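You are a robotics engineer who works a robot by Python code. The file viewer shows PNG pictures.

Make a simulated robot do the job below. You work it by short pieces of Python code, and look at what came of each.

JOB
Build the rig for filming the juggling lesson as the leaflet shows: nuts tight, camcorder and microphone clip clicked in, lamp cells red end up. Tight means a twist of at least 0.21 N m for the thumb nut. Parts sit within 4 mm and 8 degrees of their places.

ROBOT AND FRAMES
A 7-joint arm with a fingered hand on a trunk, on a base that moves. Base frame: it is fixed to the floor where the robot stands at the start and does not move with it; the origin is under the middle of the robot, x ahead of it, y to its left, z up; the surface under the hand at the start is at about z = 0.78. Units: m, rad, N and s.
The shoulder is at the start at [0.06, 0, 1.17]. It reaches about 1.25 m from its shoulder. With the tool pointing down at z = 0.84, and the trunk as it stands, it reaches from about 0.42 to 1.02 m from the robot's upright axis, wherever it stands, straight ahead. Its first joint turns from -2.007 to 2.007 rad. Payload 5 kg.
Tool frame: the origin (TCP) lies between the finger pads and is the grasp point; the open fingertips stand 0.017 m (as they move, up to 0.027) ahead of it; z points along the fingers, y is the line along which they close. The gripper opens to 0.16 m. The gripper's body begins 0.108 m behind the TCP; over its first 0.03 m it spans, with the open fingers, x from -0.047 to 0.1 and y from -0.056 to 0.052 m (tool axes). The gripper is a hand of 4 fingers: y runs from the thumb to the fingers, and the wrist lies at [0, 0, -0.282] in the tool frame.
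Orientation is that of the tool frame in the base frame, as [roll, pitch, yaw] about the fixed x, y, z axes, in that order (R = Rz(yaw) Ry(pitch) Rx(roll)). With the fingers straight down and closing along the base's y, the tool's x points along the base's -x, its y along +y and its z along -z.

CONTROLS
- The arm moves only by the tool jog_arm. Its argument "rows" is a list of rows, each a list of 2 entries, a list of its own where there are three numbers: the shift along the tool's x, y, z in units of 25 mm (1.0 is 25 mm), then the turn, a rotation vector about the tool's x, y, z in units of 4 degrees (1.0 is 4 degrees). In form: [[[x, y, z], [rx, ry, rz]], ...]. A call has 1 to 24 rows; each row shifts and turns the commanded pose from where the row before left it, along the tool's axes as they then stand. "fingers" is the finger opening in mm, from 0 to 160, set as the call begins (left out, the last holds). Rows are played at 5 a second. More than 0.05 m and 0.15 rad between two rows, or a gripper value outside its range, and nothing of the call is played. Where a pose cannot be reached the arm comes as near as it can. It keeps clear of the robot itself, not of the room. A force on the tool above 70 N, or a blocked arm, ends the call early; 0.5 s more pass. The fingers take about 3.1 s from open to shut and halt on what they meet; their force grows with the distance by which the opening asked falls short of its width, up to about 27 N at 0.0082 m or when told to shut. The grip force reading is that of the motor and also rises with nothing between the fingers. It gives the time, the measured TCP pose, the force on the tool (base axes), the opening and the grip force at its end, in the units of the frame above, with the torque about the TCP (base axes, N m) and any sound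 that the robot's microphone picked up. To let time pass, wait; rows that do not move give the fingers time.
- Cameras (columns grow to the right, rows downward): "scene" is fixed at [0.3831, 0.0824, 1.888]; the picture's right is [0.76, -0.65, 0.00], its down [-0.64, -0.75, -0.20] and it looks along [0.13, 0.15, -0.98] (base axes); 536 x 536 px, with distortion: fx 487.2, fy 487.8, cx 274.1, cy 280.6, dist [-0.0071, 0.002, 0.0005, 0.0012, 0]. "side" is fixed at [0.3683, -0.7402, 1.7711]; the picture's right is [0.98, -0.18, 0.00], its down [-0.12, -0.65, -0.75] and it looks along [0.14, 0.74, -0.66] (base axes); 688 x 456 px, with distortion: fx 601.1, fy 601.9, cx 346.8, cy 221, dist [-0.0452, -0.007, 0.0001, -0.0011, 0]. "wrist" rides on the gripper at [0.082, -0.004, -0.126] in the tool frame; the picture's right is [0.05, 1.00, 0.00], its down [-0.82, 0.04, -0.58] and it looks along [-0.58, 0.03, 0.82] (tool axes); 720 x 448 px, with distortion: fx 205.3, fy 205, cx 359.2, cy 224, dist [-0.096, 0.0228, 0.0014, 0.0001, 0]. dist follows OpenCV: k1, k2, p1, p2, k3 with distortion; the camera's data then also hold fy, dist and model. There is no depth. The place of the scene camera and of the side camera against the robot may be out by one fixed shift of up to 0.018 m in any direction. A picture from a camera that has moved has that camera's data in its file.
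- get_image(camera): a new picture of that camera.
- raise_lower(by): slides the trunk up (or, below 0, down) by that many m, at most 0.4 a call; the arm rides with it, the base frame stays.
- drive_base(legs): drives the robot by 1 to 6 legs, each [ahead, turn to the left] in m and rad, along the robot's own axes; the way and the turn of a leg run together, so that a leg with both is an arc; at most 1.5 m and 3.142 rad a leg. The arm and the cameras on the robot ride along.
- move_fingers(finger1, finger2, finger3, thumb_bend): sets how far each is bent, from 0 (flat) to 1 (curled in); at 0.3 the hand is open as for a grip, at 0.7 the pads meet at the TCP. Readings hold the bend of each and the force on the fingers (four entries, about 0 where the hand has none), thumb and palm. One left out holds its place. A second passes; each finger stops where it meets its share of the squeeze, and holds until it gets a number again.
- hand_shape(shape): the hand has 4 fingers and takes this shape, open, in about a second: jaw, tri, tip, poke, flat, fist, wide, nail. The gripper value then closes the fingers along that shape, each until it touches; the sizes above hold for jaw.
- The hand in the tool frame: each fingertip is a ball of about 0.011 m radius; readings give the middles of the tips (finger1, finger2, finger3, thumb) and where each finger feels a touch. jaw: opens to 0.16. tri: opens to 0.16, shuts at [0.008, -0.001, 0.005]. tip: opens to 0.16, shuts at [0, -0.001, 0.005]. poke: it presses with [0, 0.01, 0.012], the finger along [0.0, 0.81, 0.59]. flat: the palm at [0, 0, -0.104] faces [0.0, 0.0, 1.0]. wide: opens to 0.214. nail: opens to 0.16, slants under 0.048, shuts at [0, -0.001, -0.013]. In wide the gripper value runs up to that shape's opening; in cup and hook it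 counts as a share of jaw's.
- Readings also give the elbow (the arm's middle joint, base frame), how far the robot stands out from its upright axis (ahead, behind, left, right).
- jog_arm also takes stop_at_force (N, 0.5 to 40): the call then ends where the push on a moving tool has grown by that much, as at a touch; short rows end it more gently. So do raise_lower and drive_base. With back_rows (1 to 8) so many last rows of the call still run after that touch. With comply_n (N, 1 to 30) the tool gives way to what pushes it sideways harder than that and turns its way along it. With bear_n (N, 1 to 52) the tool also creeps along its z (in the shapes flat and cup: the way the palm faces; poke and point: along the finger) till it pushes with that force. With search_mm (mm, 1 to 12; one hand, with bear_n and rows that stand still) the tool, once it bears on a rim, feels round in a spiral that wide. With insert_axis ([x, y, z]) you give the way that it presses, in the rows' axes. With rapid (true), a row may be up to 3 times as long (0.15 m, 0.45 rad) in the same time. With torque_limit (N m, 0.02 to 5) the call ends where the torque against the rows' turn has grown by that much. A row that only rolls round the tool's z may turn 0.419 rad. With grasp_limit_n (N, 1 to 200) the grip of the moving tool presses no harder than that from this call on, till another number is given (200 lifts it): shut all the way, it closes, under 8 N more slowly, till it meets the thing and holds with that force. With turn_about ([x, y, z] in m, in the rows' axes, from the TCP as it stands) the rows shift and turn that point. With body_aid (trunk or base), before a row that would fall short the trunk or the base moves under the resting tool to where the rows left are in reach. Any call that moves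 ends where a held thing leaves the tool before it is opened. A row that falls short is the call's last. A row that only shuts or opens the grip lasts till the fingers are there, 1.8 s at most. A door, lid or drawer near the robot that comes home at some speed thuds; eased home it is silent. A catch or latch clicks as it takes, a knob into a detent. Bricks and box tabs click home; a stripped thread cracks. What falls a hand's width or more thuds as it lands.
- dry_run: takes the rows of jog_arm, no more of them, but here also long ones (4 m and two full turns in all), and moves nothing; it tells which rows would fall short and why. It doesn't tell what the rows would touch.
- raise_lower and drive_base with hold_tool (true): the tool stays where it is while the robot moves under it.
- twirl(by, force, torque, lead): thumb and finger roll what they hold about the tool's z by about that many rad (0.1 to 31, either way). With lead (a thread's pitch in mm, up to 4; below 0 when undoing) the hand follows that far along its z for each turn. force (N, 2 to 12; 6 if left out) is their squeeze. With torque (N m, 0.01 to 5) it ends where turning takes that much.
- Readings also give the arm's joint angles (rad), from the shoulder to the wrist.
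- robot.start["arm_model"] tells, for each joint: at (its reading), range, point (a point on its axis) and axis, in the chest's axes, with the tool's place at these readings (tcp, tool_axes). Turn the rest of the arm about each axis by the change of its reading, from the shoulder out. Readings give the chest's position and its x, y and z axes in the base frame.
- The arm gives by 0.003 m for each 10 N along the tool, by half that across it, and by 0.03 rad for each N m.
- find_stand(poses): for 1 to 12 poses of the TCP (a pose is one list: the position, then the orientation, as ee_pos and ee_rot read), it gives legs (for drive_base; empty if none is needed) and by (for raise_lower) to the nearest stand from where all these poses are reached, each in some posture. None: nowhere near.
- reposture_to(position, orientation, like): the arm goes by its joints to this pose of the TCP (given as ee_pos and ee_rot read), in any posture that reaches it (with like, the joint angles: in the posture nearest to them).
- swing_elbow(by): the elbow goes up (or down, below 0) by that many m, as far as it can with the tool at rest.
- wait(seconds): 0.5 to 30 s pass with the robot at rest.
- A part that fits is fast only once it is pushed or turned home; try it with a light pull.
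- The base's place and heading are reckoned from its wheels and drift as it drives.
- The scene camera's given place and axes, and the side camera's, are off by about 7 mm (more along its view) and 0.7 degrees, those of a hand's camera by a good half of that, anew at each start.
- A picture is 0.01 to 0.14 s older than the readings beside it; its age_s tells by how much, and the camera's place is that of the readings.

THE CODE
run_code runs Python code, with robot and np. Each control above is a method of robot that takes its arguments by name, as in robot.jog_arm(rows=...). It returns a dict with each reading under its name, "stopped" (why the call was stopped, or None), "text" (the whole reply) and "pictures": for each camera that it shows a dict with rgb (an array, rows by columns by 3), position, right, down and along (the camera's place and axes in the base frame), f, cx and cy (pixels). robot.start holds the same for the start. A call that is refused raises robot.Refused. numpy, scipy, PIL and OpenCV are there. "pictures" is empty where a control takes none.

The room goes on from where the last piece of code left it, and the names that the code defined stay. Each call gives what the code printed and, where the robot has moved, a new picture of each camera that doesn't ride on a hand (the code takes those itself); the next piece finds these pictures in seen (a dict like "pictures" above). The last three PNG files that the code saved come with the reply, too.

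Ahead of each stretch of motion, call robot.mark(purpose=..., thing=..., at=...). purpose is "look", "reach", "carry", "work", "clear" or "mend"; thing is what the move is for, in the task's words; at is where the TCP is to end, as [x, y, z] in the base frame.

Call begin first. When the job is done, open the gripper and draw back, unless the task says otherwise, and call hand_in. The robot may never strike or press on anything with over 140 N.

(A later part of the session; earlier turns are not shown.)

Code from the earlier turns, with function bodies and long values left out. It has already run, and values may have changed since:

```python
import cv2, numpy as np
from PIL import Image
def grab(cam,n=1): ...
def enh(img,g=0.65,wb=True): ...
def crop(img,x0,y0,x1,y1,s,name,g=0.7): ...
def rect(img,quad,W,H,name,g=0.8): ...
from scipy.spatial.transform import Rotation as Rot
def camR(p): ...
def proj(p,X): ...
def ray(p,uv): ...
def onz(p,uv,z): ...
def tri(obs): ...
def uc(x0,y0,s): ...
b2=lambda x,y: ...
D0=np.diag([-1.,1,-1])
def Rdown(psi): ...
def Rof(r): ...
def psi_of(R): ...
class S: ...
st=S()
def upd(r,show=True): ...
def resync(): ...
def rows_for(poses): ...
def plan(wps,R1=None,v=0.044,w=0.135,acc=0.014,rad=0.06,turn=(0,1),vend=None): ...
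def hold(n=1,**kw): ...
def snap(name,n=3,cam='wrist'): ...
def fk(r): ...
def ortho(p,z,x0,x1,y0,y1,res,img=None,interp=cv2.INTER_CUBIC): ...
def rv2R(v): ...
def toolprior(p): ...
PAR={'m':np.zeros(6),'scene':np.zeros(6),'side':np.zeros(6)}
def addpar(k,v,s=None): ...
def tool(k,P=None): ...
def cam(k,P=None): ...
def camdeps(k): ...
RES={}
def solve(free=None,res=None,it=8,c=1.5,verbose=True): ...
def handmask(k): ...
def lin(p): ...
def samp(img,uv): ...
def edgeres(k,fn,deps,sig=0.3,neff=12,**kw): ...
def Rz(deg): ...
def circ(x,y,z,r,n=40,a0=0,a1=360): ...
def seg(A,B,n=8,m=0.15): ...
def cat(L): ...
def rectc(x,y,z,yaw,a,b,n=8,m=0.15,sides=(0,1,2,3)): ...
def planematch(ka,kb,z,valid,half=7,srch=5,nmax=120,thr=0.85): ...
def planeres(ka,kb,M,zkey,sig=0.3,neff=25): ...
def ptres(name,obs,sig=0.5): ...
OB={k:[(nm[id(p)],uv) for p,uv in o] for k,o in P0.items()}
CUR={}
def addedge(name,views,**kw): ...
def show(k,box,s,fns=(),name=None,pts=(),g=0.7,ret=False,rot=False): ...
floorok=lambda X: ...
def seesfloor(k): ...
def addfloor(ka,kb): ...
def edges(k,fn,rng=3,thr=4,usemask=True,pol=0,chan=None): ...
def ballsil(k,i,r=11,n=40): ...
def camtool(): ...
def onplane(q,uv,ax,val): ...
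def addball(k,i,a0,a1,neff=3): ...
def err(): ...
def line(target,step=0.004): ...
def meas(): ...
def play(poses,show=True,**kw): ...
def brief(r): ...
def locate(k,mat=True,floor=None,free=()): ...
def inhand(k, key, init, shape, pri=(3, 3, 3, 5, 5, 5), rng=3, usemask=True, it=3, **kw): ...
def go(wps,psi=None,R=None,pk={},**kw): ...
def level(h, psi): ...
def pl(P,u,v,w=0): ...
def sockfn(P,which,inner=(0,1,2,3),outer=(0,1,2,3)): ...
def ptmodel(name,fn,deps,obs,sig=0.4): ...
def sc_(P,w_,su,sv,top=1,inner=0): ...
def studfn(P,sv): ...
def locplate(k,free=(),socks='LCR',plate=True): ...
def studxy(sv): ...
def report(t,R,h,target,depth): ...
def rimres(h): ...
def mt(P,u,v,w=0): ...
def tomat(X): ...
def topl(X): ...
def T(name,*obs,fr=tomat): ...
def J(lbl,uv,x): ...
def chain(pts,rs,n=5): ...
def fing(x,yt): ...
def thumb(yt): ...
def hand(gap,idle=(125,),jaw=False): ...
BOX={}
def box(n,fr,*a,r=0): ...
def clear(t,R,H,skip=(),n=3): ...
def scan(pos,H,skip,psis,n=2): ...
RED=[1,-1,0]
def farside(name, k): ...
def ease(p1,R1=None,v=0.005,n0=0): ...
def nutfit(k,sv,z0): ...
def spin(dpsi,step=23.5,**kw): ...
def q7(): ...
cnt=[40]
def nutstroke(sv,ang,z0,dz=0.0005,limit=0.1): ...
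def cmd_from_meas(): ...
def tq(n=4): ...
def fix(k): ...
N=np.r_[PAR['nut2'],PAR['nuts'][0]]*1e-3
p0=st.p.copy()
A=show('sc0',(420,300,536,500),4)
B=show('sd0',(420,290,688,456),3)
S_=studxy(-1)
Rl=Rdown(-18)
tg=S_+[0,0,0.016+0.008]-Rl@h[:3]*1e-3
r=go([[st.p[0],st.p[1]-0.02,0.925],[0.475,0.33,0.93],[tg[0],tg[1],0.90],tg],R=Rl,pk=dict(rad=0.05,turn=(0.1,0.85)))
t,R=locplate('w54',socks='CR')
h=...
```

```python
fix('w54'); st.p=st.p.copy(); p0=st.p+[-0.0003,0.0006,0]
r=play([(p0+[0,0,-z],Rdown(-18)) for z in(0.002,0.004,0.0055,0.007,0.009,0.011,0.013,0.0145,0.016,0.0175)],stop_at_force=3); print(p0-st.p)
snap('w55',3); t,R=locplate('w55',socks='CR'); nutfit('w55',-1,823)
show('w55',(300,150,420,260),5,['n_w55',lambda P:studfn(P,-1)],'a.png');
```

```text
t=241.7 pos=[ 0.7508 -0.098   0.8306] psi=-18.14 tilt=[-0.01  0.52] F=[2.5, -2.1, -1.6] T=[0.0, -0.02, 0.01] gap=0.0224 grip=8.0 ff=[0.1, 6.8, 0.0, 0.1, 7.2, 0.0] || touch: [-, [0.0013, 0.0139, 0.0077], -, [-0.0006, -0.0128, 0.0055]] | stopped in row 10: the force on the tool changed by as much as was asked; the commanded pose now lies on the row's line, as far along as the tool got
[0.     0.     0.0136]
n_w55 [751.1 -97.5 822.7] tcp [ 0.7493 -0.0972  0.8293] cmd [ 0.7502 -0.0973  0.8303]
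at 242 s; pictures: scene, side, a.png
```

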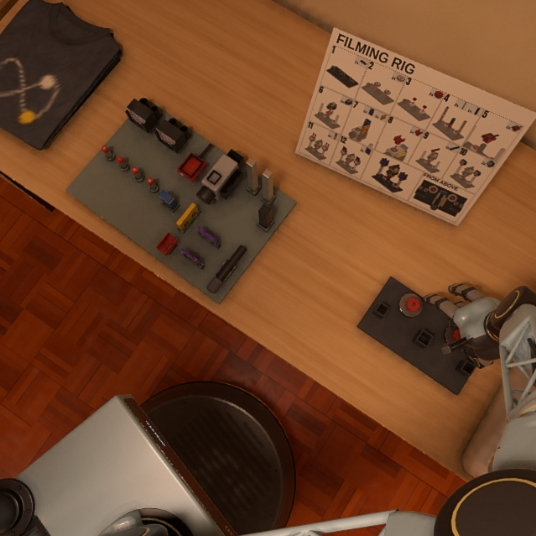

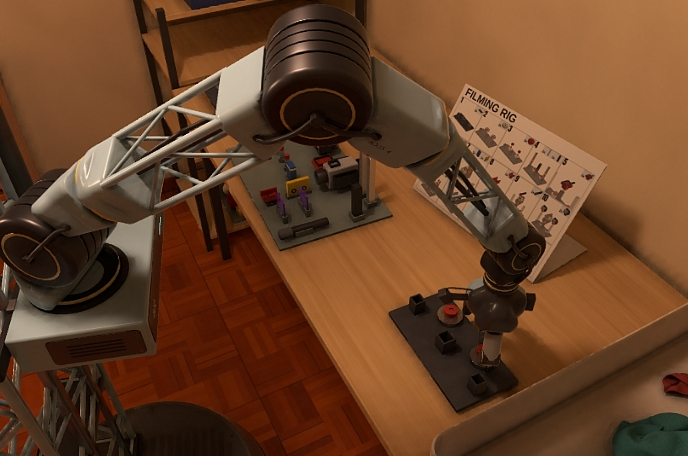

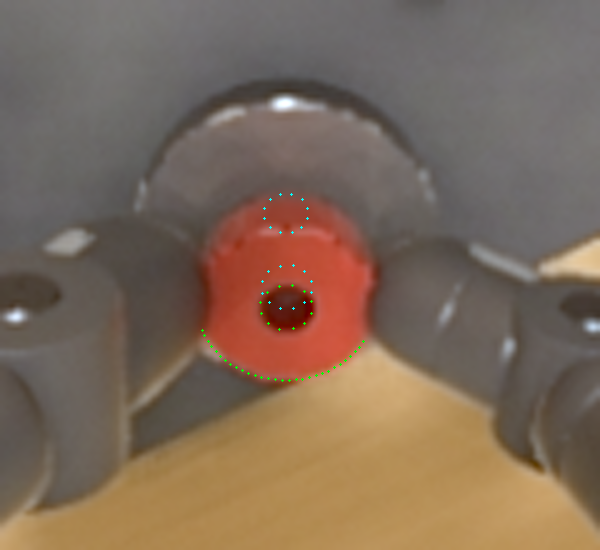

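```python
robot.mark(purpose='work',thing='second thumb nut',at=[0.751,-0.0975,0.823])
st.R=Rdown(-18)
play([(st.p+[0.0008,-0.0003,-0.0006],st.R)],show=False,grasp_limit_n=14)
r=spin(-130,torque_limit=0.1)
z=822.5
def nutstroke(sv,ang,z0,dz=0.00048,limit=0.08):
    r=play([(st.p+[0,0,-dz],st.R)],show=False,fingers=35)
    r=spin(ang,show=False)
    k=f'w{cnt[0]}'; cnt[0]+=1; snap(k,2); locplate(k,socks='C'); z=nutfit(k,sv,z0)[2]
    r=hold(1,fingers=20,grasp_limit_n=14,show=False)
    r=spin(-ang,torque_limit=limit,show=False); print('  F',r['contact_force'],'T',r['wrist_torque'],'psi',round(psi_of(Rof(r))),r['stopped']); return r,z,k
cnt[0]=60
for i in range(4):
    if r['stopped']: break
    r,z,k=nutstroke(-1,130,z)
```

```text
t=243.9 pos=[ 0.7501 -0.0955  0.8287] psi=-148.20 tilt=[0.02 0.19] F=[4.4, -1.6, -0.7] T=[-0.02, -0.06, 0.04] gap=0.0218 grip=13.6 ff=[0.0, 15.0, 0.0, 0.1, 11.3, 0.1] || touch: [-, [0.0009, 0.0151, 0.0079], -, [-0.0013, -0.0111, 0.0046]]
n_w60 [751.1 -97.4 822.1] tcp [ 0.7486 -0.097   0.8278] cmd [ 0.751  -0.0976  0.8292]
  F [3.9, 3.0, 0.4] T [0.01, -0.03, 0.04] psi -149 None
n_w61 [751.1 -97.4 821.7] tcp [ 0.7494 -0.0967  0.8282] cmd [ 0.751  -0.0976  0.8287]
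  F [4.0, 1.9, 0.9] T [0.02, -0.04, 0.02] psi -149 None
n_w62 [751.1 -97.4 821.2] tcp [ 0.749  -0.0968  0.8271] cmd [ 0.751  -0.0976  0.8283]
  F [1.9, 3.3, 0.0] T [0.06, -0.04, -0.03] psi -149 None
n_w63 [751.1 -97.4 820.8] tcp [ 0.7494 -0.0973  0.8271] cmd [ 0.751  -0.0976  0.8278]
  F [3.0, 0.5, -0.2] T [0.02, -0.02, 0.03] psi -149 None
at 271 s; pictures: scene, side
```

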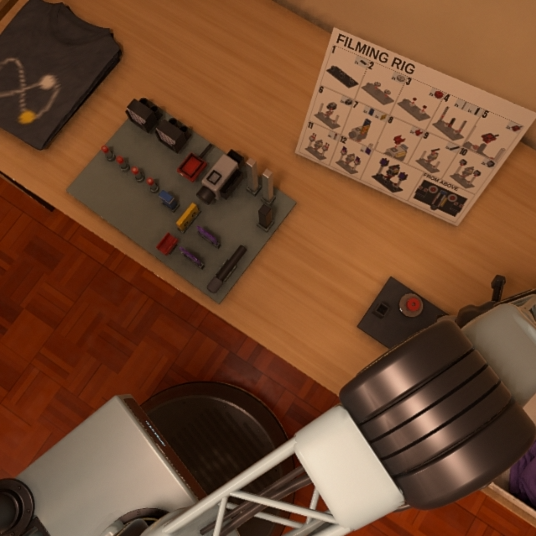

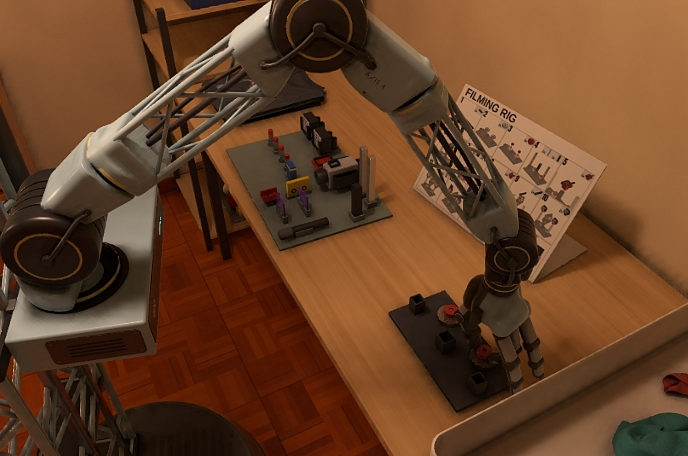

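```python
play([(st.p+[0.0014,0.0002,0],st.R)],show=False)
for i in range(7):
    r,z,k=nutstroke(-1,130,z)
    if r['stopped'] or r['wrist_torque'][2]>0.075: break
```

```text
n_w64 [751.1 -97.4 820.5] tcp [ 0.7494 -0.0971  0.8256] cmd [ 0.7524 -0.0974  0.8273]
  F [3.1, 2.3, 0.2] T [0.0, -0.03, 0.03] psi -149 None
n_w65 [751.1 -97.4 820. ] tcp [ 0.7504 -0.097   0.8258] cmd [ 0.7524 -0.0974  0.8268]
  F [-0.5, -4.1, 0.3] T [-0.03, -0.01, 0.02] psi -148 None
n_w66 [751.1 -97.4 819.5] tcp [ 0.7499 -0.0966  0.825 ] cmd [ 0.7524 -0.0974  0.8263]
  F [2.0, -2.4, 0.6] T [-0.06, -0.04, 0.03] psi -149 None
n_w67 [751.1 -97.4 819.1] tcp [ 0.7496 -0.0967  0.8239] cmd [ 0.7524 -0.0974  0.8259]
  F [0.5, -0.5, -1.8] T [-0.03, -0.03, 0.0] psi -149 None
n_w68 [751.1 -97.4 818.7] tcp [ 0.7504 -0.0961  0.8244] cmd [ 0.7524 -0.0974  0.8254]
  F [-0.6, 0.3, -0.3] T [0.02, -0.03, 0.04] psi -148 None
n_w69 [751.1 -97.3 818.1] tcp [ 0.7505 -0.0965  0.8249] cmd [ 0.7524 -0.0974  0.8249]
  F [-1.6, -1.4, 0.0] T [0.01, 0.02, 0.04] psi -149 None
n_w70 [751.1 -97.3 817.7] tcp [ 0.7506 -0.0968  0.824 ] cmd [ 0.7524 -0.0974  0.8244]
  F [1.9, -0.1, 0.0] T [0.03, 0.0, 0.08] psi -149 stopped in row 6: the torque grew by the amount asked; the commanded pose is now the measured one
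at 318 s; pictures: scene, side
```

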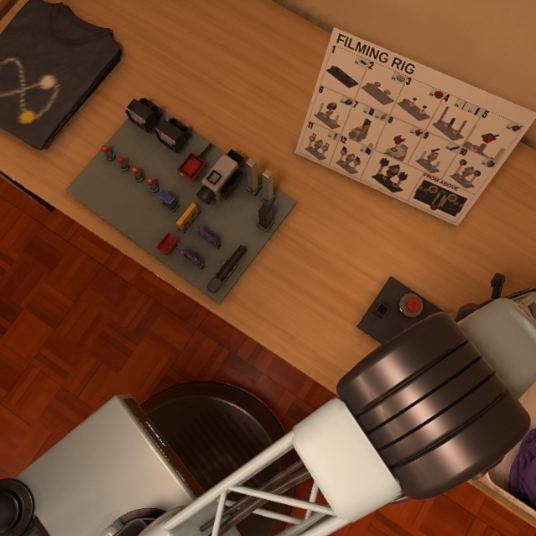

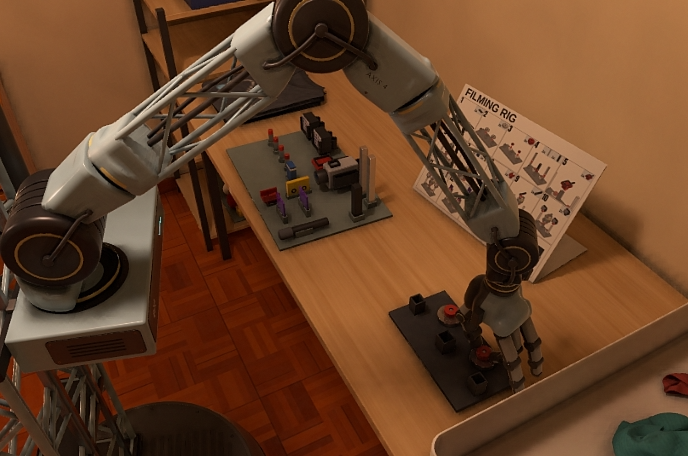

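```python
cmd_from_meas()
r=play([(st.p,Rdown(psi_of(st.R)))],show=False,fingers=35)
r=spin(125)
k='w72'; snap(k,3); t,R=locplate(k,socks='CR'); nutfit(k,-1,818); print(PAR['v_'+k].round(1),t-st.p)
fix(k); S_=studxy(-1)
r=play([(np.r_[S_[:2],0.8226],Rdown(psi_of(st.R)))],show=False)
r=hold(1,fingers=0,grasp_limit_n=200)
r=spin(-66,step=3,torque_limit=0.27); print(r['fingertips'])
if r['stopped']: cmd_from_meas()
Tz=tq(3)
```

```text
t=320.6 pos=[ 0.7534 -0.0952  0.8248] psi=-23.18 tilt=[-0.07 -0.01] F=[0.0, -0.7, 0.3] T=[-0.01, -0.05, 0.01] gap=0.035 grip=0.1 ff=[0.0, 0.1, 0.1, 0.1, 0.1, 0.1]
n_w72 [751.1 -97.5 817.3] tcp [ 0.753  -0.0947  0.8241] cmd [ 0.7539 -0.0947  0.8251]
[ 0.1 -0.3 -0.1 -0.8  0.5  1.8] [-0.0009 -0.     -0.001 ]
t=322.2 pos=[ 0.7511 -0.0976  0.8206] psi=-23.70 tilt=[-0.09  0.08] F=[0.6, 0.6, 0.1] T=[0.07, 0.01, 0.04] gap=0.0233 grip=26.9 ff=[0.0, 19.5, 0.0, 0.0, 19.8, 0.0] || mean force: [-0.3, 0.17, 0.32] | touch: [-, [-0.0003, 0.0145, 0.0057], -, [0.0012, -0.0136, 0.003]]
t=324.1 pos=[ 0.751  -0.0976  0.8206] psi=-34.01 tilt=[0.18 0.27] F=[0.4, -1.8, 0.3] T=[0.0, 0.03, 0.27] gap=0.0233 grip=27.1 ff=[0.0, 25.1, 0.1, 0.0, 26.2, 0.0] || touch: [-, [-0.0001, 0.0142, 0.0065], -, [0.0011, -0.0138, 0.0037]] | stopped in row 5: the torque grew by the amount asked; the commanded pose is now the measured one
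[[0.0304, 0.0944, 0.004], [-0.0003, 0.0207, 0.006], [-0.03, 0.0948, 0.0053], [-0.0005, -0.0229, 0.0031]]
Tz [0.28 0.25 0.26] mean [ 0.02   0.007  0.263 -0.043 -0.673  0.077] psi -34.07
at 326 s; pictures: scene, side
```

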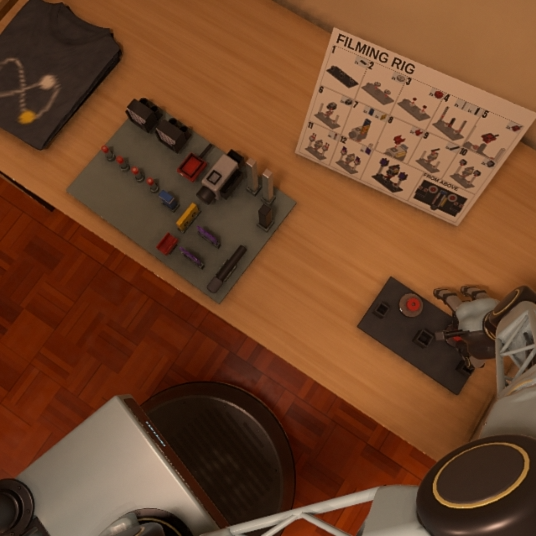

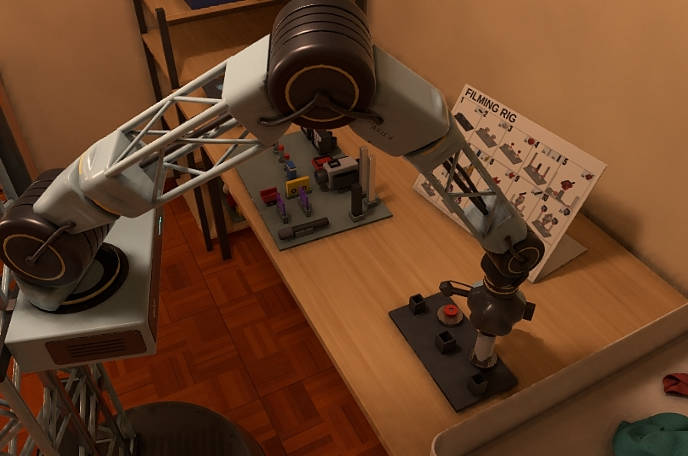

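```python
r=spin(-4.5,step=1.5,torque_limit=0.07); Tz=tq(2); cmd_from_meas()
robot.mark(purpose='clear',thing='second thumb nut',at=[0.751,-0.0975,0.90])
r=hold(1,fingers=34,show=False)
P2=mt(PAR,115,-172,150)*1e-3
robot.mark(purpose='reach',thing='first lamp pole',at=[P2[0],P2[1],0.905])
r=go([[st.p[0],st.p[1],0.96],[P2[0]+0.01,P2[1]-0.12,0.99],[P2[0],P2[1],0.985],[P2[0],P2[1],0.972]],psi=-76.3,pk=dict(rad=0.05,turn=(0.1,0.7)),grasp_limit_n=27); print(r['fingertips'],r['joint angles'])
snap('w73',4); t,R=locate('w73'); print(t-st.p,PAR['v_w73'].round(1))
show('w73',(150,20,570,340),3.3,['mat','plate'],'a.png');
```

```text
t=326.5 pos=[ 0.7514 -0.0981  0.8206] psi=-38.31 tilt=[0.12 0.24] F=[2.9, -1.9, -0.1] T=[0.03, -0.02, 0.34] gap=0.0233 grip=27.1 ff=[0.0, 24.7, 0.0, 0.0, 28.1, 0.0] || touch: [-, [0.0008, 0.0138, 0.0065], -, [0.0024, -0.0147, 0.0032]]
Tz [0.29 0.36] mean [ 0.015  0.01   0.325  2.355 -2.26   0.07 ] psi -38.31
t=333.0 pos=[0.6455 0.4124 0.971 ] psi=-76.58 tilt=[ 0.2  -0.42] F=[-0.1, -0.2, 0.9] T=[0.0, 0.03, 0.01] gap=0.0331 grip=0.0 ff=[0.0, 0.1, 0.1, 0.0, 0.1, 0.0]
[[0.0298, 0.1238, -0.0145], [0.0002, 0.0283, 0.0077], [-0.0291, 0.1233, -0.0129], [-0.0002, -0.0291, 0.0041]] [-0.51, 0.682, 0.154, 1.634, -0.141, 0.836, 0.492]
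[ 0.0051  0.0004 -0.0002] [ 0.5 -0.9  0.4 -1.5 -0.3  1. ]
at 333 s; pictures: scene, side, a.png
```

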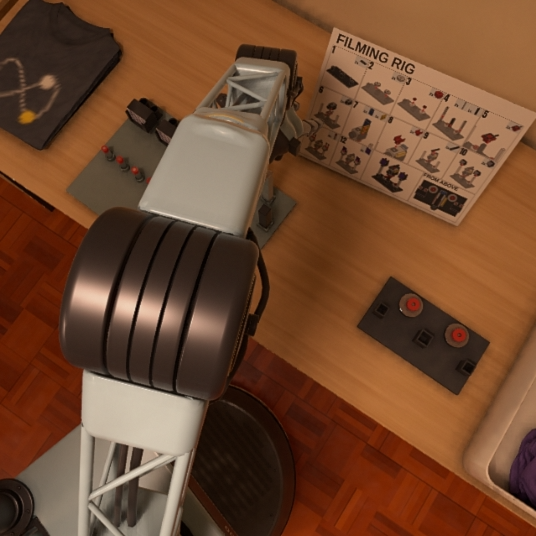

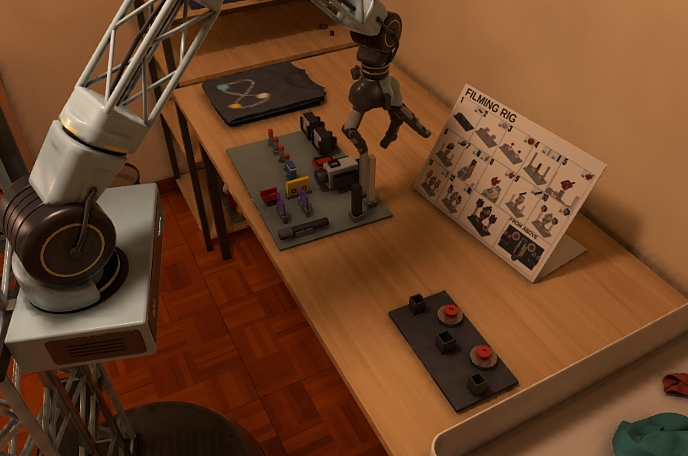

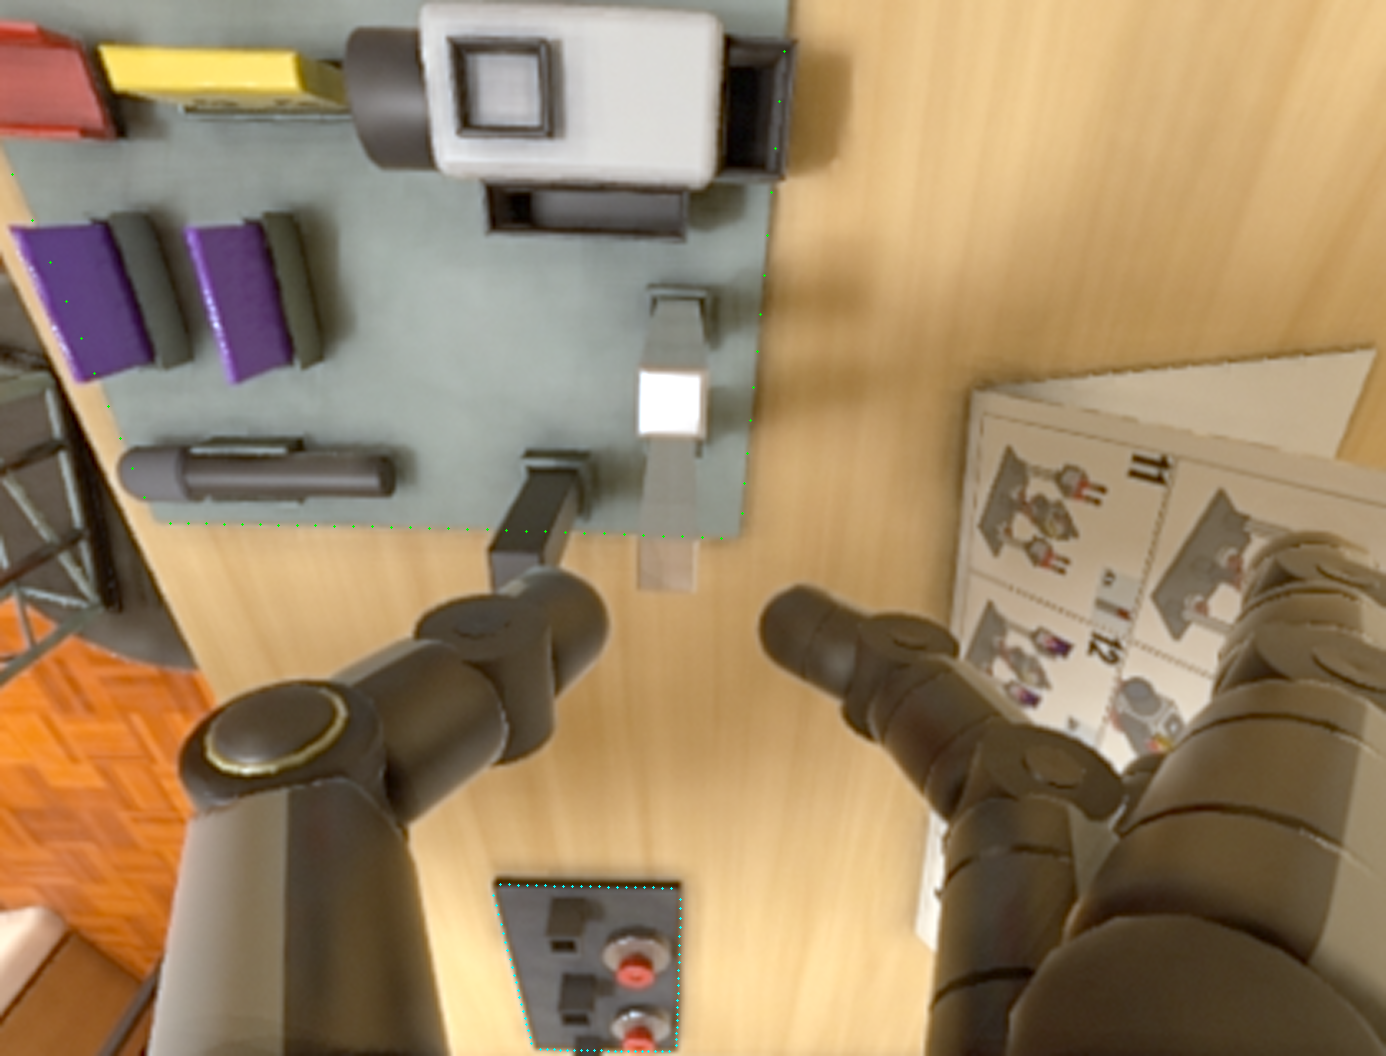

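```python
def boxedges(boxes,C,step=4.0,sil=False,m=1.5,skip=None):
    # boxes in mm in the part frame, C camera in that frame; returns (box,axis,s1,s2,t) of visible edge samples
    out=[]
    for bi,b in enumerate(boxes):
        b=np.array(b,float).reshape(3,2)
        for ax in range(3):
            a1,a2=[i for i in range(3) if i!=ax]; L=b[ax,1]-b[ax,0]
            if L<2*m+0.5: continue
            n=int(min(max(2,L/step),14))
            for s1 in(0,1):
                for s2 in(0,1):
                    f1=(C[a1]-b[a1,s1])*(2*s1-1)>0; f2=(C[a2]-b[a2,s2])*(2*s2-1)>0
                    if not(f1 or f2) or (sil and f1 and f2): continue
                    if skip and skip(bi,ax,s1,s2): continue
                    for t in np.linspace(m/L,1-m/L,n):
                        X=np.zeros(3); X[ax]=b[ax,0]+t*L; X[a1]=b[a1,s1]; X[a2]=b[a2,s2]; d=C-X; hid=False
                        for bj,c in enumerate(boxes):
                            if bj==bi: continue
                            c=np.array(c,float).reshape(3,2); t0=(c[:,0]-0.4-X)/d; t1=(c[:,1]+0.4-X)/d
                            lo=np.minimum(t0,t1).max(); hi=np.maximum(t0,t1).min()
                            if hi>max(lo,0.004): hid=True;break
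                        if not hid: out.append((bi,ax,s1,s2,t))
    return out
def edgepts(boxes,ids):
    B=np.array(boxes,float).reshape(-1,3,2); I=np.array([i[:4] for i in ids],int).reshape(-1,4); t=np.array([i[4] for i in ids]); n=np.arange(len(ids))
    ax=I[:,1]; a1=np.where(ax==0,1,0); a2=np.where(ax==2,1,2); X=np.zeros((len(ids),3)); Tn=np.zeros_like(X); b=B[I[:,0]]
    X[n,ax]=b[n,ax,0]+t*(b[n,ax,1]-b[n,ax,0]); X[n,a1]=b[n,a1,I[:,2]]; X[n,a2]=b[n,a2,I[:,3]]; Tn[n,ax]=1
    return X,Tn
def wpose(P,key):
    p=P[key]; return p[:3]*1e-3, rv2R(np.radians([p[4],p[5],0]))@Rz(p[3])
def hpose(P,key,k):
    t,R=tool(k,P); h=P[key]; return t+R@h[:3]*1e-3, R@rv2R(np.radians(h[3:]))@D0
def boxcurve(k,posefn,boxfn,**kw):
    o,Q=posefn(PAR); ids=boxedges(boxfn(PAR),(cam(k)['position']-o)@Q*1e3,**kw)
    def fn(P):
        o,Q=posefn(P); X,Tn=edgepts(boxfn(P),ids); return o+X@Q.T*1e-3,Tn@Q.T
    return fn
def cpt(name,key,fn,deps,obs,sig=0.5):
    def g(P): o,Q=wpose(P,key); return o*1e3+Q@np.array(fn(P),float)
    ptmodel(name,g,[key]+deps,obs,sig)
PS=[10,10,1.0,3,0.2,0.2]
addpar('pole1',[*mt(PAR,115.4,-129,0),13.7,0,0],PS); addpar('pole2',[*mt(PAR,115,-172,0),13.7,0,0],PS); addpar('col',[*mt(PAR,61,-200.5,0),13.7,0,0],PS)
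addpar('poleD',[7.5,150]); addpar('colD',[10,100])
u=uc(150,20,3.3)
for nm_,key,D_,su,sv,xy in(('a','pole2','poleD',-1,-1,(638,592)),('b','pole2','poleD',1,-1,(697,592)),('c','pole2','poleD',1,1,(698,541)),('d','pole2','poleD',-1,1,(639,541)),('e','pole1','poleD',-1,1,(638,369)),('f','pole1','poleD',1,1,(705,371)),('g','pole1','poleD',1,-1,(704,437)),('h','pole1','poleD',-1,-1,(639,435)),('i','col','colD',-1,1,(487,551)),('j','col','colD',1,1,(543,553))):
    cpt('pl'+nm_,key,lambda P,D_=D_,su=su,sv=sv:[su*P[D_][0],sv*P[D_][0],P[D_][1]],[D_],[('w73',u(*xy))],0.6)
for key,D_ in(('pole1','poleD'),('pole2','poleD'),('col','colD')): cpt('top'+key,key,lambda P,D_=D_:[0,0,P[D_][1]],[D_],OB[key],0.6)
for k in list(RES):
    if k.startswith(('pt_p_pole','pt_p_col')): del RES[k]
rod=lambda D_:(lambda P:[(-P[D_][0],P[D_][0],-P[D_][0],P[D_][0],16,P[D_][1])])
nobottom=lambda bi,ax,s1,s2: ax!=2 and s2==0
addedge('plate',['w73'],sig=0.4,rng=2,neff=6); addfloor('w73','sc0'); addfloor('w73','w1')
FREE=['pole1','pole2','col','poleD','colD','v_w73']
solve(free=FREE)
for it in range(2):
    for key,D_,views in(('pole1','poleD',['w0','w1','sd0','sc0']),('pole2','poleD',['w0','w1','sd0','sc0']),('col','colD',['w0','sd0','sc0','w52','w73'])):
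        for k in views: RES[f'e_{key}_{k}']=edgeres(k,boxcurve(k,lambda P,key=key:wpose(P,key),rod(D_),sil=True,skip=nobottom),[key,D_],rng=1.5,sig=0.4,neff=6)
    solve(free=FREE)
for k in FREE: print(k,PAR[k].round(1),solve.sd[k].round(1))
show('w73',(270,90,400,220),7,[boxcurve('w73',lambda P,key=key:wpose(P,key),rod(D_)) for key,D_ in(('pole1','poleD'),('pole2','poleD'),('col','colD'))],'a.png');
```

```text
floor w73 sc0 0; floor w73 w1 0; rms(sig) 1.21 127
rms(sig) 1.02 469
rms(sig) 0.99 482
pole1 [629.5 452.9 786.6  14.9   0.    0.1] [0.4 0.4 0.8 1.1 0.2 0.2]
pole2 [639.7 412.1 787.2  14.8   0.    0.1] [0.4 0.4 0.8 1.3 0.2 0.2]
col [595.4 369.6 786.9  12.9  -0.    0. ] [0.3 0.4 1.  1.3 0.2 0.2]
poleD [  7.8 149.9] [0.1 0.9]
colD [  9.8 100. ] [0.1 1. ]
v_w73 [-0.3 -0.8  0.4 -1.9 -0.9  0.4] [0.2 0.3 0.4 1.  1.  0.8]
at 333 s; pictures: a.png
```

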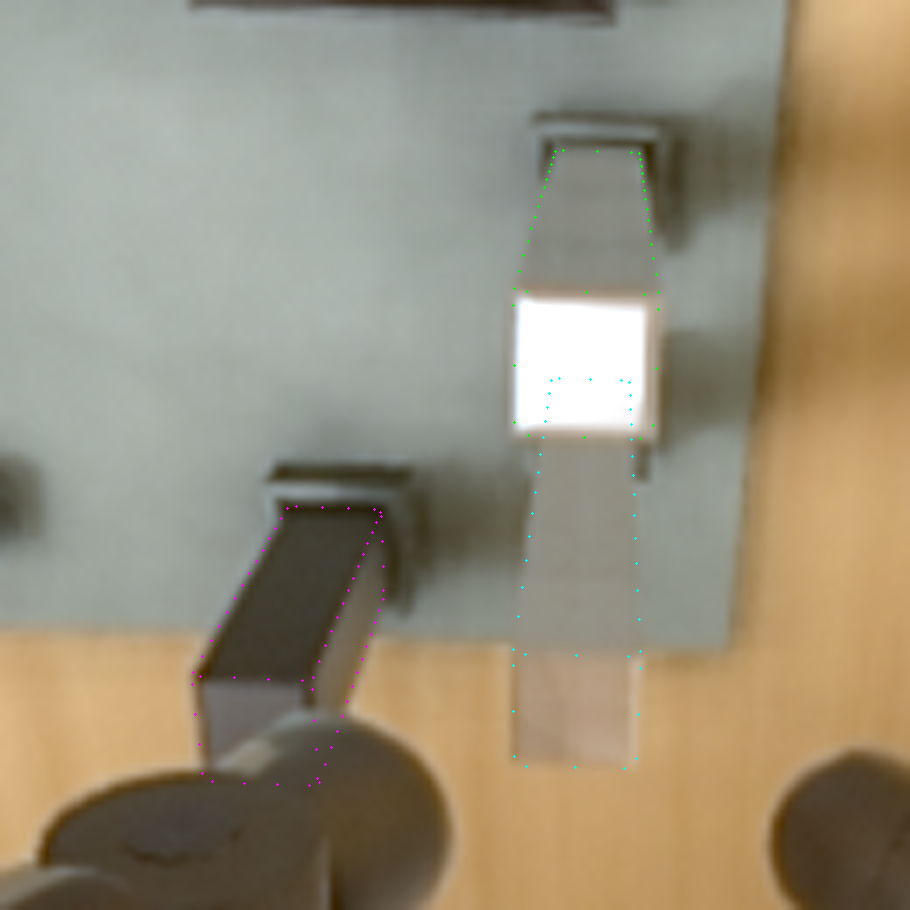

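```python
del BOX['nut2']; box('nutL','pl',36.5,36.5,58.3,58.3,0,14,r=14); box('nutR','pl',36.5,36.5,-58.3,-58.3,0,14,r=14)
fix('w73'); Rg=Rdown(-76.3); tg=np.r_[PAR['pole2'][:2]*1e-3,0.907]+Rg@[0,0.0007,0]
print(clear(tg,Rg,hand(34,(95,125)),('pole2',)))
r=go([np.r_[tg[:2],0.955],tg],R=Rg,pk=dict(rad=0.008,acc=0.006,turn=(0,0.3)))
snap('w74',3); t,R=locate('w74'); o,Q=wpose(PAR,'pole2'); print(t-st.p,R.T@(o+[0,0,0.115]-t))
show('w74',(270,120,450,280),4,[boxcurve('w74',lambda P:wpose(P,'pole2'),rod('poleD'))],'a.png');
```

```text
[(np.float64(15.9), 'col', 'th'), (np.float64(28.1), 'pole1', 'th'), (np.float64(72.0), 'cam', 'th')]
t=334.8 pos=[0.641  0.414  0.9073] psi=-76.81 tilt=[-0.12  0.38] F=[-0.4, 0.0, -0.1] T=[-0.04, -0.02, 0.02] gap=0.0331 grip=0.1 ff=[0.0, 0.0, 0.0, 0.1, 0.0, 0.0]
[0.0008 0.0007 0.0009] [-0.0005 -0.0017  0.0057]
at 335 s; pictures: scene, side, a.png
```

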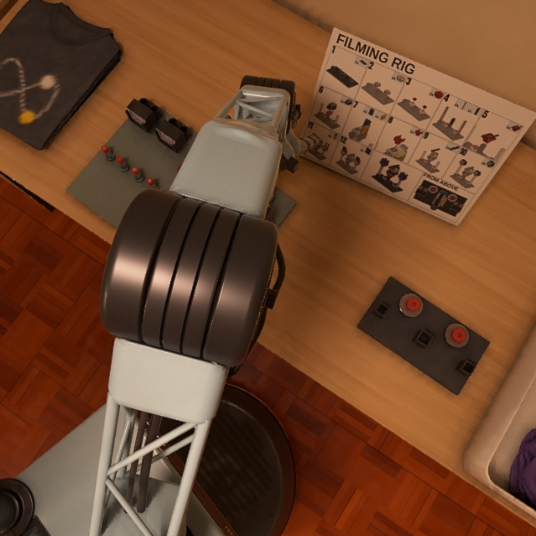

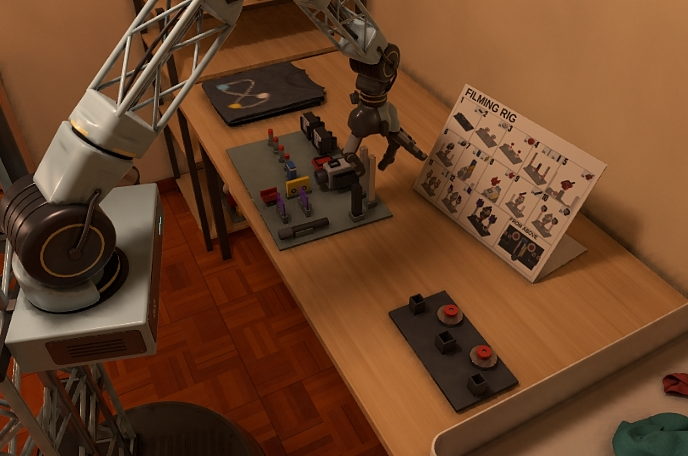

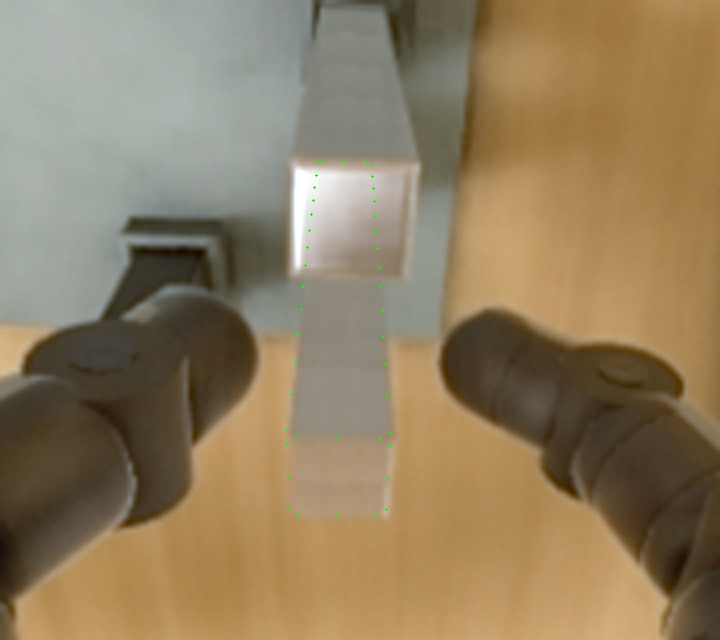

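```python
fix('w74')
r=play([(st.p+st.R@[-0.0004,-0.001,0],st.R)],fingers=20,grasp_limit_n=16,show=False)
r=hold(1,fingers=0); print(r['fingertips'])
def sock(w_,hh=1): return sc_(PAR,w_,0,0,hh)*1e-3
SR=sock('R'); robot.mark(purpose='carry',thing='first lamp pole',at=[SR[0],SR[1],0.911])
p0=st.p.copy(); YP=PAR['plate'][3]
r=play([(p0+[0,0,z],st.R) for z in(0.003,0.009,0.018,0.028)],show=False)
r=go([p0+[0,0,0.075],[SR[0],SR[1],0.98],[SR[0],SR[1],0.958]],psi=YP-90,pk=dict(rad=0.04,acc=0.009,v=0.04)); print(r['fingertips'])
snap('w75',4); t,R=locplate('w75')
def inhandbox(k,key,init,boxfn,pri,rng=3,it=3,usemask=True,ek={},**kw):
    addpar(key,init,pri)
    for i in range(it):
        fn=boxcurve(k,lambda P:hpose(P,key,k),boxfn,**ek); CUR[key]=(fn,[key])
        rs={'a':edgeres(k,fn,[key],rng=rng,usemask=usemask,neff=30,**kw)}; solve(free=[key],res=rs,verbose=False)
    r=rs['a'][1](PAR)[0]; print(key,PAR[key].round(2),solve.sd[key].round(2),'n',len(r),'med',np.median(np.abs(r)).round(2)); return PAR[key].copy()
POLE=lambda P:[(-7.9,7.9,-7.9,7.9,-115.5,34.5)]
h=inhandbox('w75','h75',[0,-0.7,5.5,0,0,0],POLE,(1,1,0.7,2,2,1.5),ek=dict(sil=True)); d=report(t,R,h,SR,0.1155)
show('w75',(260,50,460,280),4.5,['h75','sockR_','sockC_','plate'],'a.png');
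```

```text
t=336.8 pos=[0.64   0.4139 0.9064] psi=-76.81 tilt=[-0.14  0.44] F=[-0.4, -1.0, 0.8] T=[0.01, -0.01, 0.03] gap=0.0144 grip=15.8 ff=[0.0, 13.5, 0.1, 0.0, 13.4, 0.0] || mean force: [0.21, 0.14, -0.06] | touch: [-, [0.0005, 0.0076, 0.0053], -, [-0.0002, -0.0093, 0.0021]]
[[0.0304, 0.1126, -0.0051], [-0.0007, 0.0149, 0.0057], [-0.03, 0.1121, -0.0039], [0.0002, -0.0195, 0.0034]]
t=342.3 pos=[ 0.7156 -0.1572  0.9551] psi=-75.15 tilt=[ 0.23 -0.06] F=[-0.6, 0.2, 0.0] T=[0.0, 0.0, 0.0] gap=0.0137 grip=15.8 ff=[0.0, 13.4, 0.0, 0.0, 13.5, 0.0] || touch: [-, [0.0002, 0.0071, 0.0054], -, [-0.0002, -0.0093, 0.0036]]
[[0.0299, 0.0997, 0.0039], [-0.0007, 0.0149, 0.0057], [-0.0293, 0.1056, -0.0002], [0.0002, -0.0195, 0.0034]]
h75 [-0.91 -0.56  4.2   0.92 -0.2  -0.13] [0.43 0.11 0.53 0.12 0.17 0.8 ] n 27 med 0.48
tip-target mm [-1.7 -1.2 10.7] tilt [0.7 0.5] yaw -75.0 tcp-cmd [-0.1  0.8 -2.7]
at 342 s; pictures: scene, side, a.png
```

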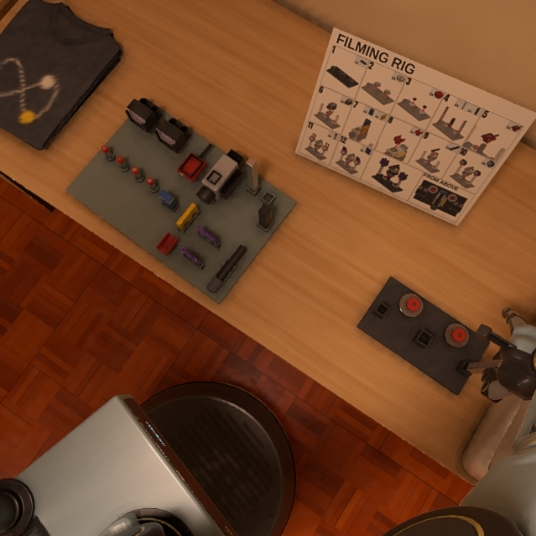

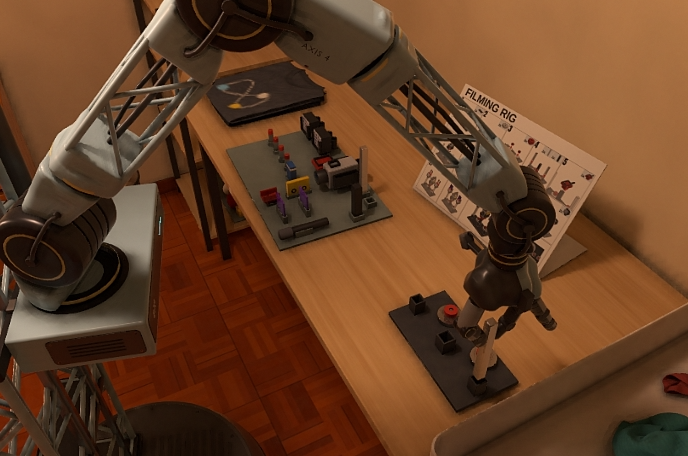

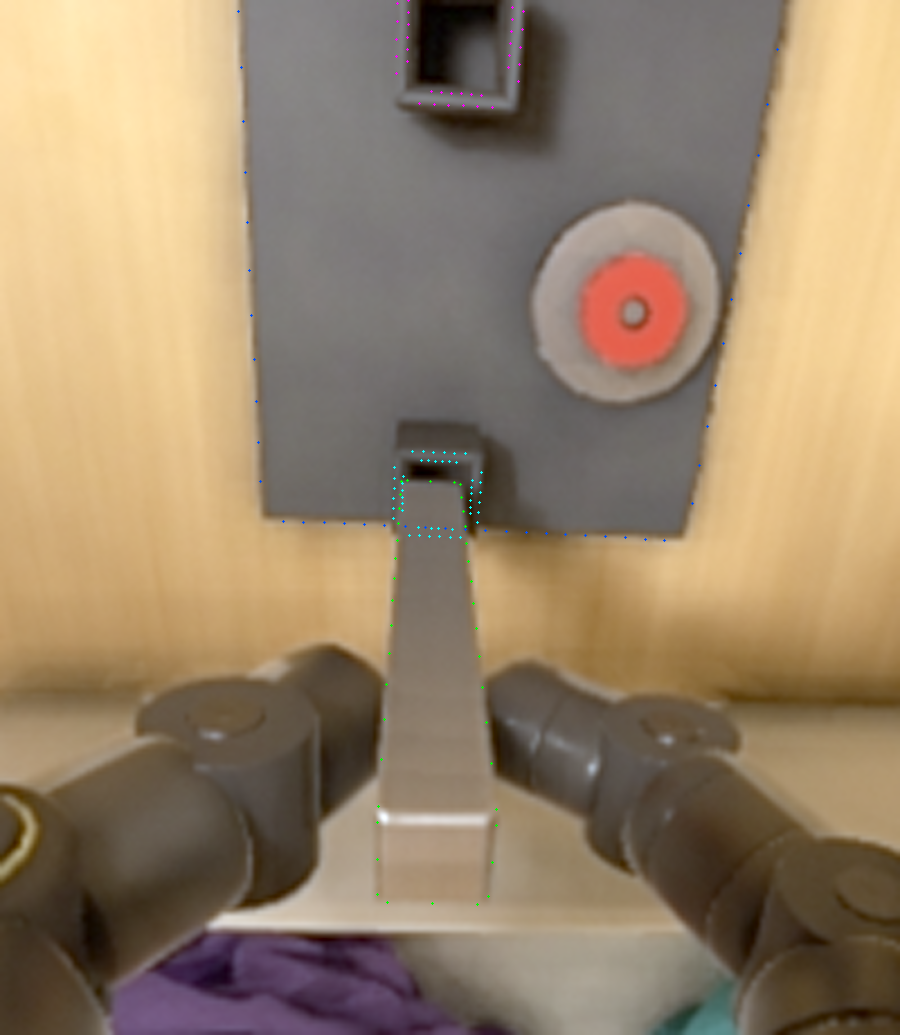

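```python
def aim(h,ref,target,yaw):
    # tool pose that puts the part's point ref (mm, part frame) at target, upright, part heading yaw
    R=level(h,yaw); return np.array(target)-Rz(yaw)@np.array(ref)*1e-3-R@h[:3]*1e-3,R
def insert(h,ref,target,yaw,zs,force=4,**kw):
    p,R=aim(h,ref,target,yaw); p0=st.p.copy(); R0=st.R.copy(); rv=Rot.from_matrix(R0.T@R).as_rotvec()
    ps=[((p0+p+[0,0,zs[0]*1e-3])/2,R0@rv2R(rv/2))]+[(p+[0,0,z*1e-3],R) for z in zs]
    r=play(ps,stop_at_force=force,**kw); print('depth mm',round((p[2]-st.p[2])*1e3,1)); return r,p
fix('w75')
r,pp=insert(h,[0,0,-115.5],SR,YP-90,[5,3,1,-1,-3,-6,-10,-15,-20,-25,-29,-32,-34,-36,-38],force=5)
snap('w76',2); t,R=locplate('w76',socks='C'); h2=inhandbox('w76','h76',h,lambda P:[(-7.9,7.9,-7.9,7.9,-75,34.5)],(1,1,0.7,2,2,1.5),ek=dict(sil=True,skip=nobottom)); d=report(t,R,h2,SR,0.1155)
show('w76',(280,80,440,280),3,['h76','sockR_','plate'],'a.png');
```

```text
t=345.9 pos=[ 0.7157 -0.1571  0.9108] psi=-75.15 tilt=[0.7  0.18] F=[0.5, -0.6, 4.2] T=[-0.04, 0.03, 0.04] gap=0.0137 grip=15.9 ff=[0.1, 14.0, 0.1, 0.1, 14.2, 0.0] || touch: [-, [0.0003, 0.0073, 0.0049], -, [0.0006, -0.009, 0.0035]]
depth mm 38.0
h76 [-0.68 -0.3   4.45  1.19  0.05 -1.04] [0.43 0.12 0.61 0.18 0.7  1.05] n 20 med 0.37
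tip-target mm [ -0.9   0.8 -35.3] tilt [0.5 0.1] yaw -74.1 tcp-cmd [-0.   0.8  2.9]
at 346 s; pictures: scene, side, a.png
```

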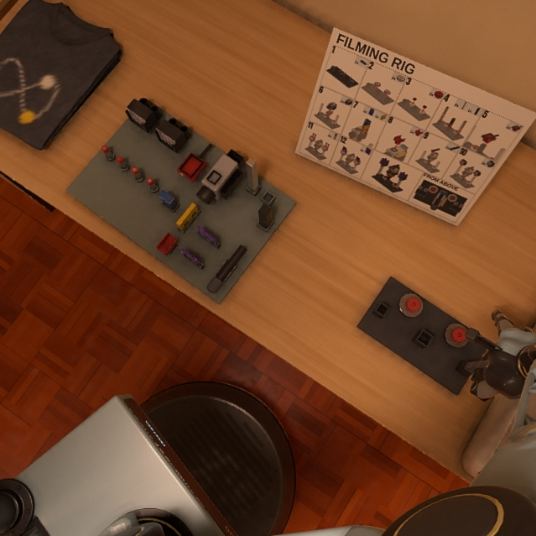

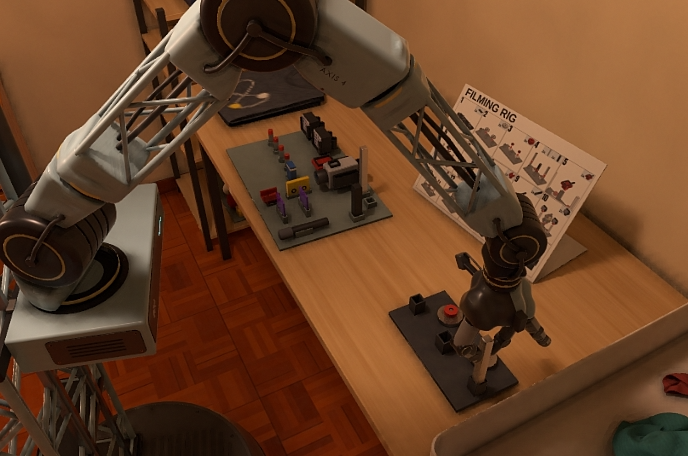

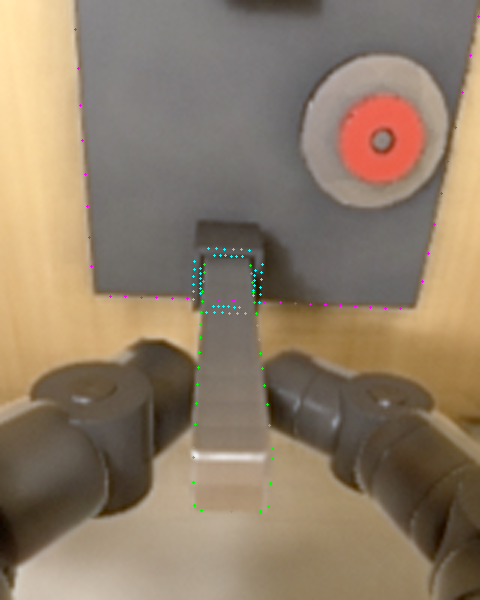

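```python
robot.mark(purpose='clear',thing='first lamp pole',at=[SR[0],SR[1],0.975])
fix('w76'); st.p=st.p-[0,0,0.0012]
r=hold(1,fingers=36,show=False)
del BOX['pole2']; box('poleR','pl',-22,-5.5,-116.5,-100,0,150)
Rg=Rdown(-76.3); tg=np.r_[PAR['col'][:2]*1e-3,0.870]+Rg@[0,0.0007,0]; print(clear(tg,Rg,hand(36,(95,125)),('col',)))
robot.mark(purpose='reach',thing='centre column',at=list(tg))
r=go([[st.p[0],st.p[1],0.99],[tg[0],tg[1],0.975],[tg[0],tg[1],0.922]],R=Rg,pk=dict(rad=0.025,acc=0.012))
snap('w77',3); t,R=locate('w77')
for it in range(2):
    RES['e_col_w77']=edgeres('w77',boxcurve('w77',lambda P:wpose(P,'col'),rod('colD'),sil=True,skip=nobottom),['col','colD'],rng=2.5,sig=0.3,neff=12)
    solve(free=['col','v_w77','colD'],verbose=False)
print(PAR['col'].round(1),PAR['colD'],tool('w77')[0]-st.p)
show('w77',(150,20,570,340),2.5,['mat',boxcurve('w77',lambda P:wpose(P,'col'),rod('colD'))],'a.png');
```

```text
[(np.float64(22.8), 'pole1', 'f1'), (np.float64(55.9), 'mic', 'th'), (np.float64(64.8), 'cam', 'f1')]
t=352.1 pos=[0.5965 0.3701 0.9262] psi=-76.30 tilt=[0.1  0.44] F=[-0.9, 0.9, -0.8] T=[-0.02, 0.01, -0.03] gap=0.0379 grip=0.1 ff=[0.0, 0.0, 0.0, 0.1, 0.0, 0.0]
[595.4 369.5 786.9  13.5   0.    0.1] [ 9.8804 99.9768] [ 0.0007 -0.0002  0.0049]
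at 352 s; pictures: scene, side, a.png
```

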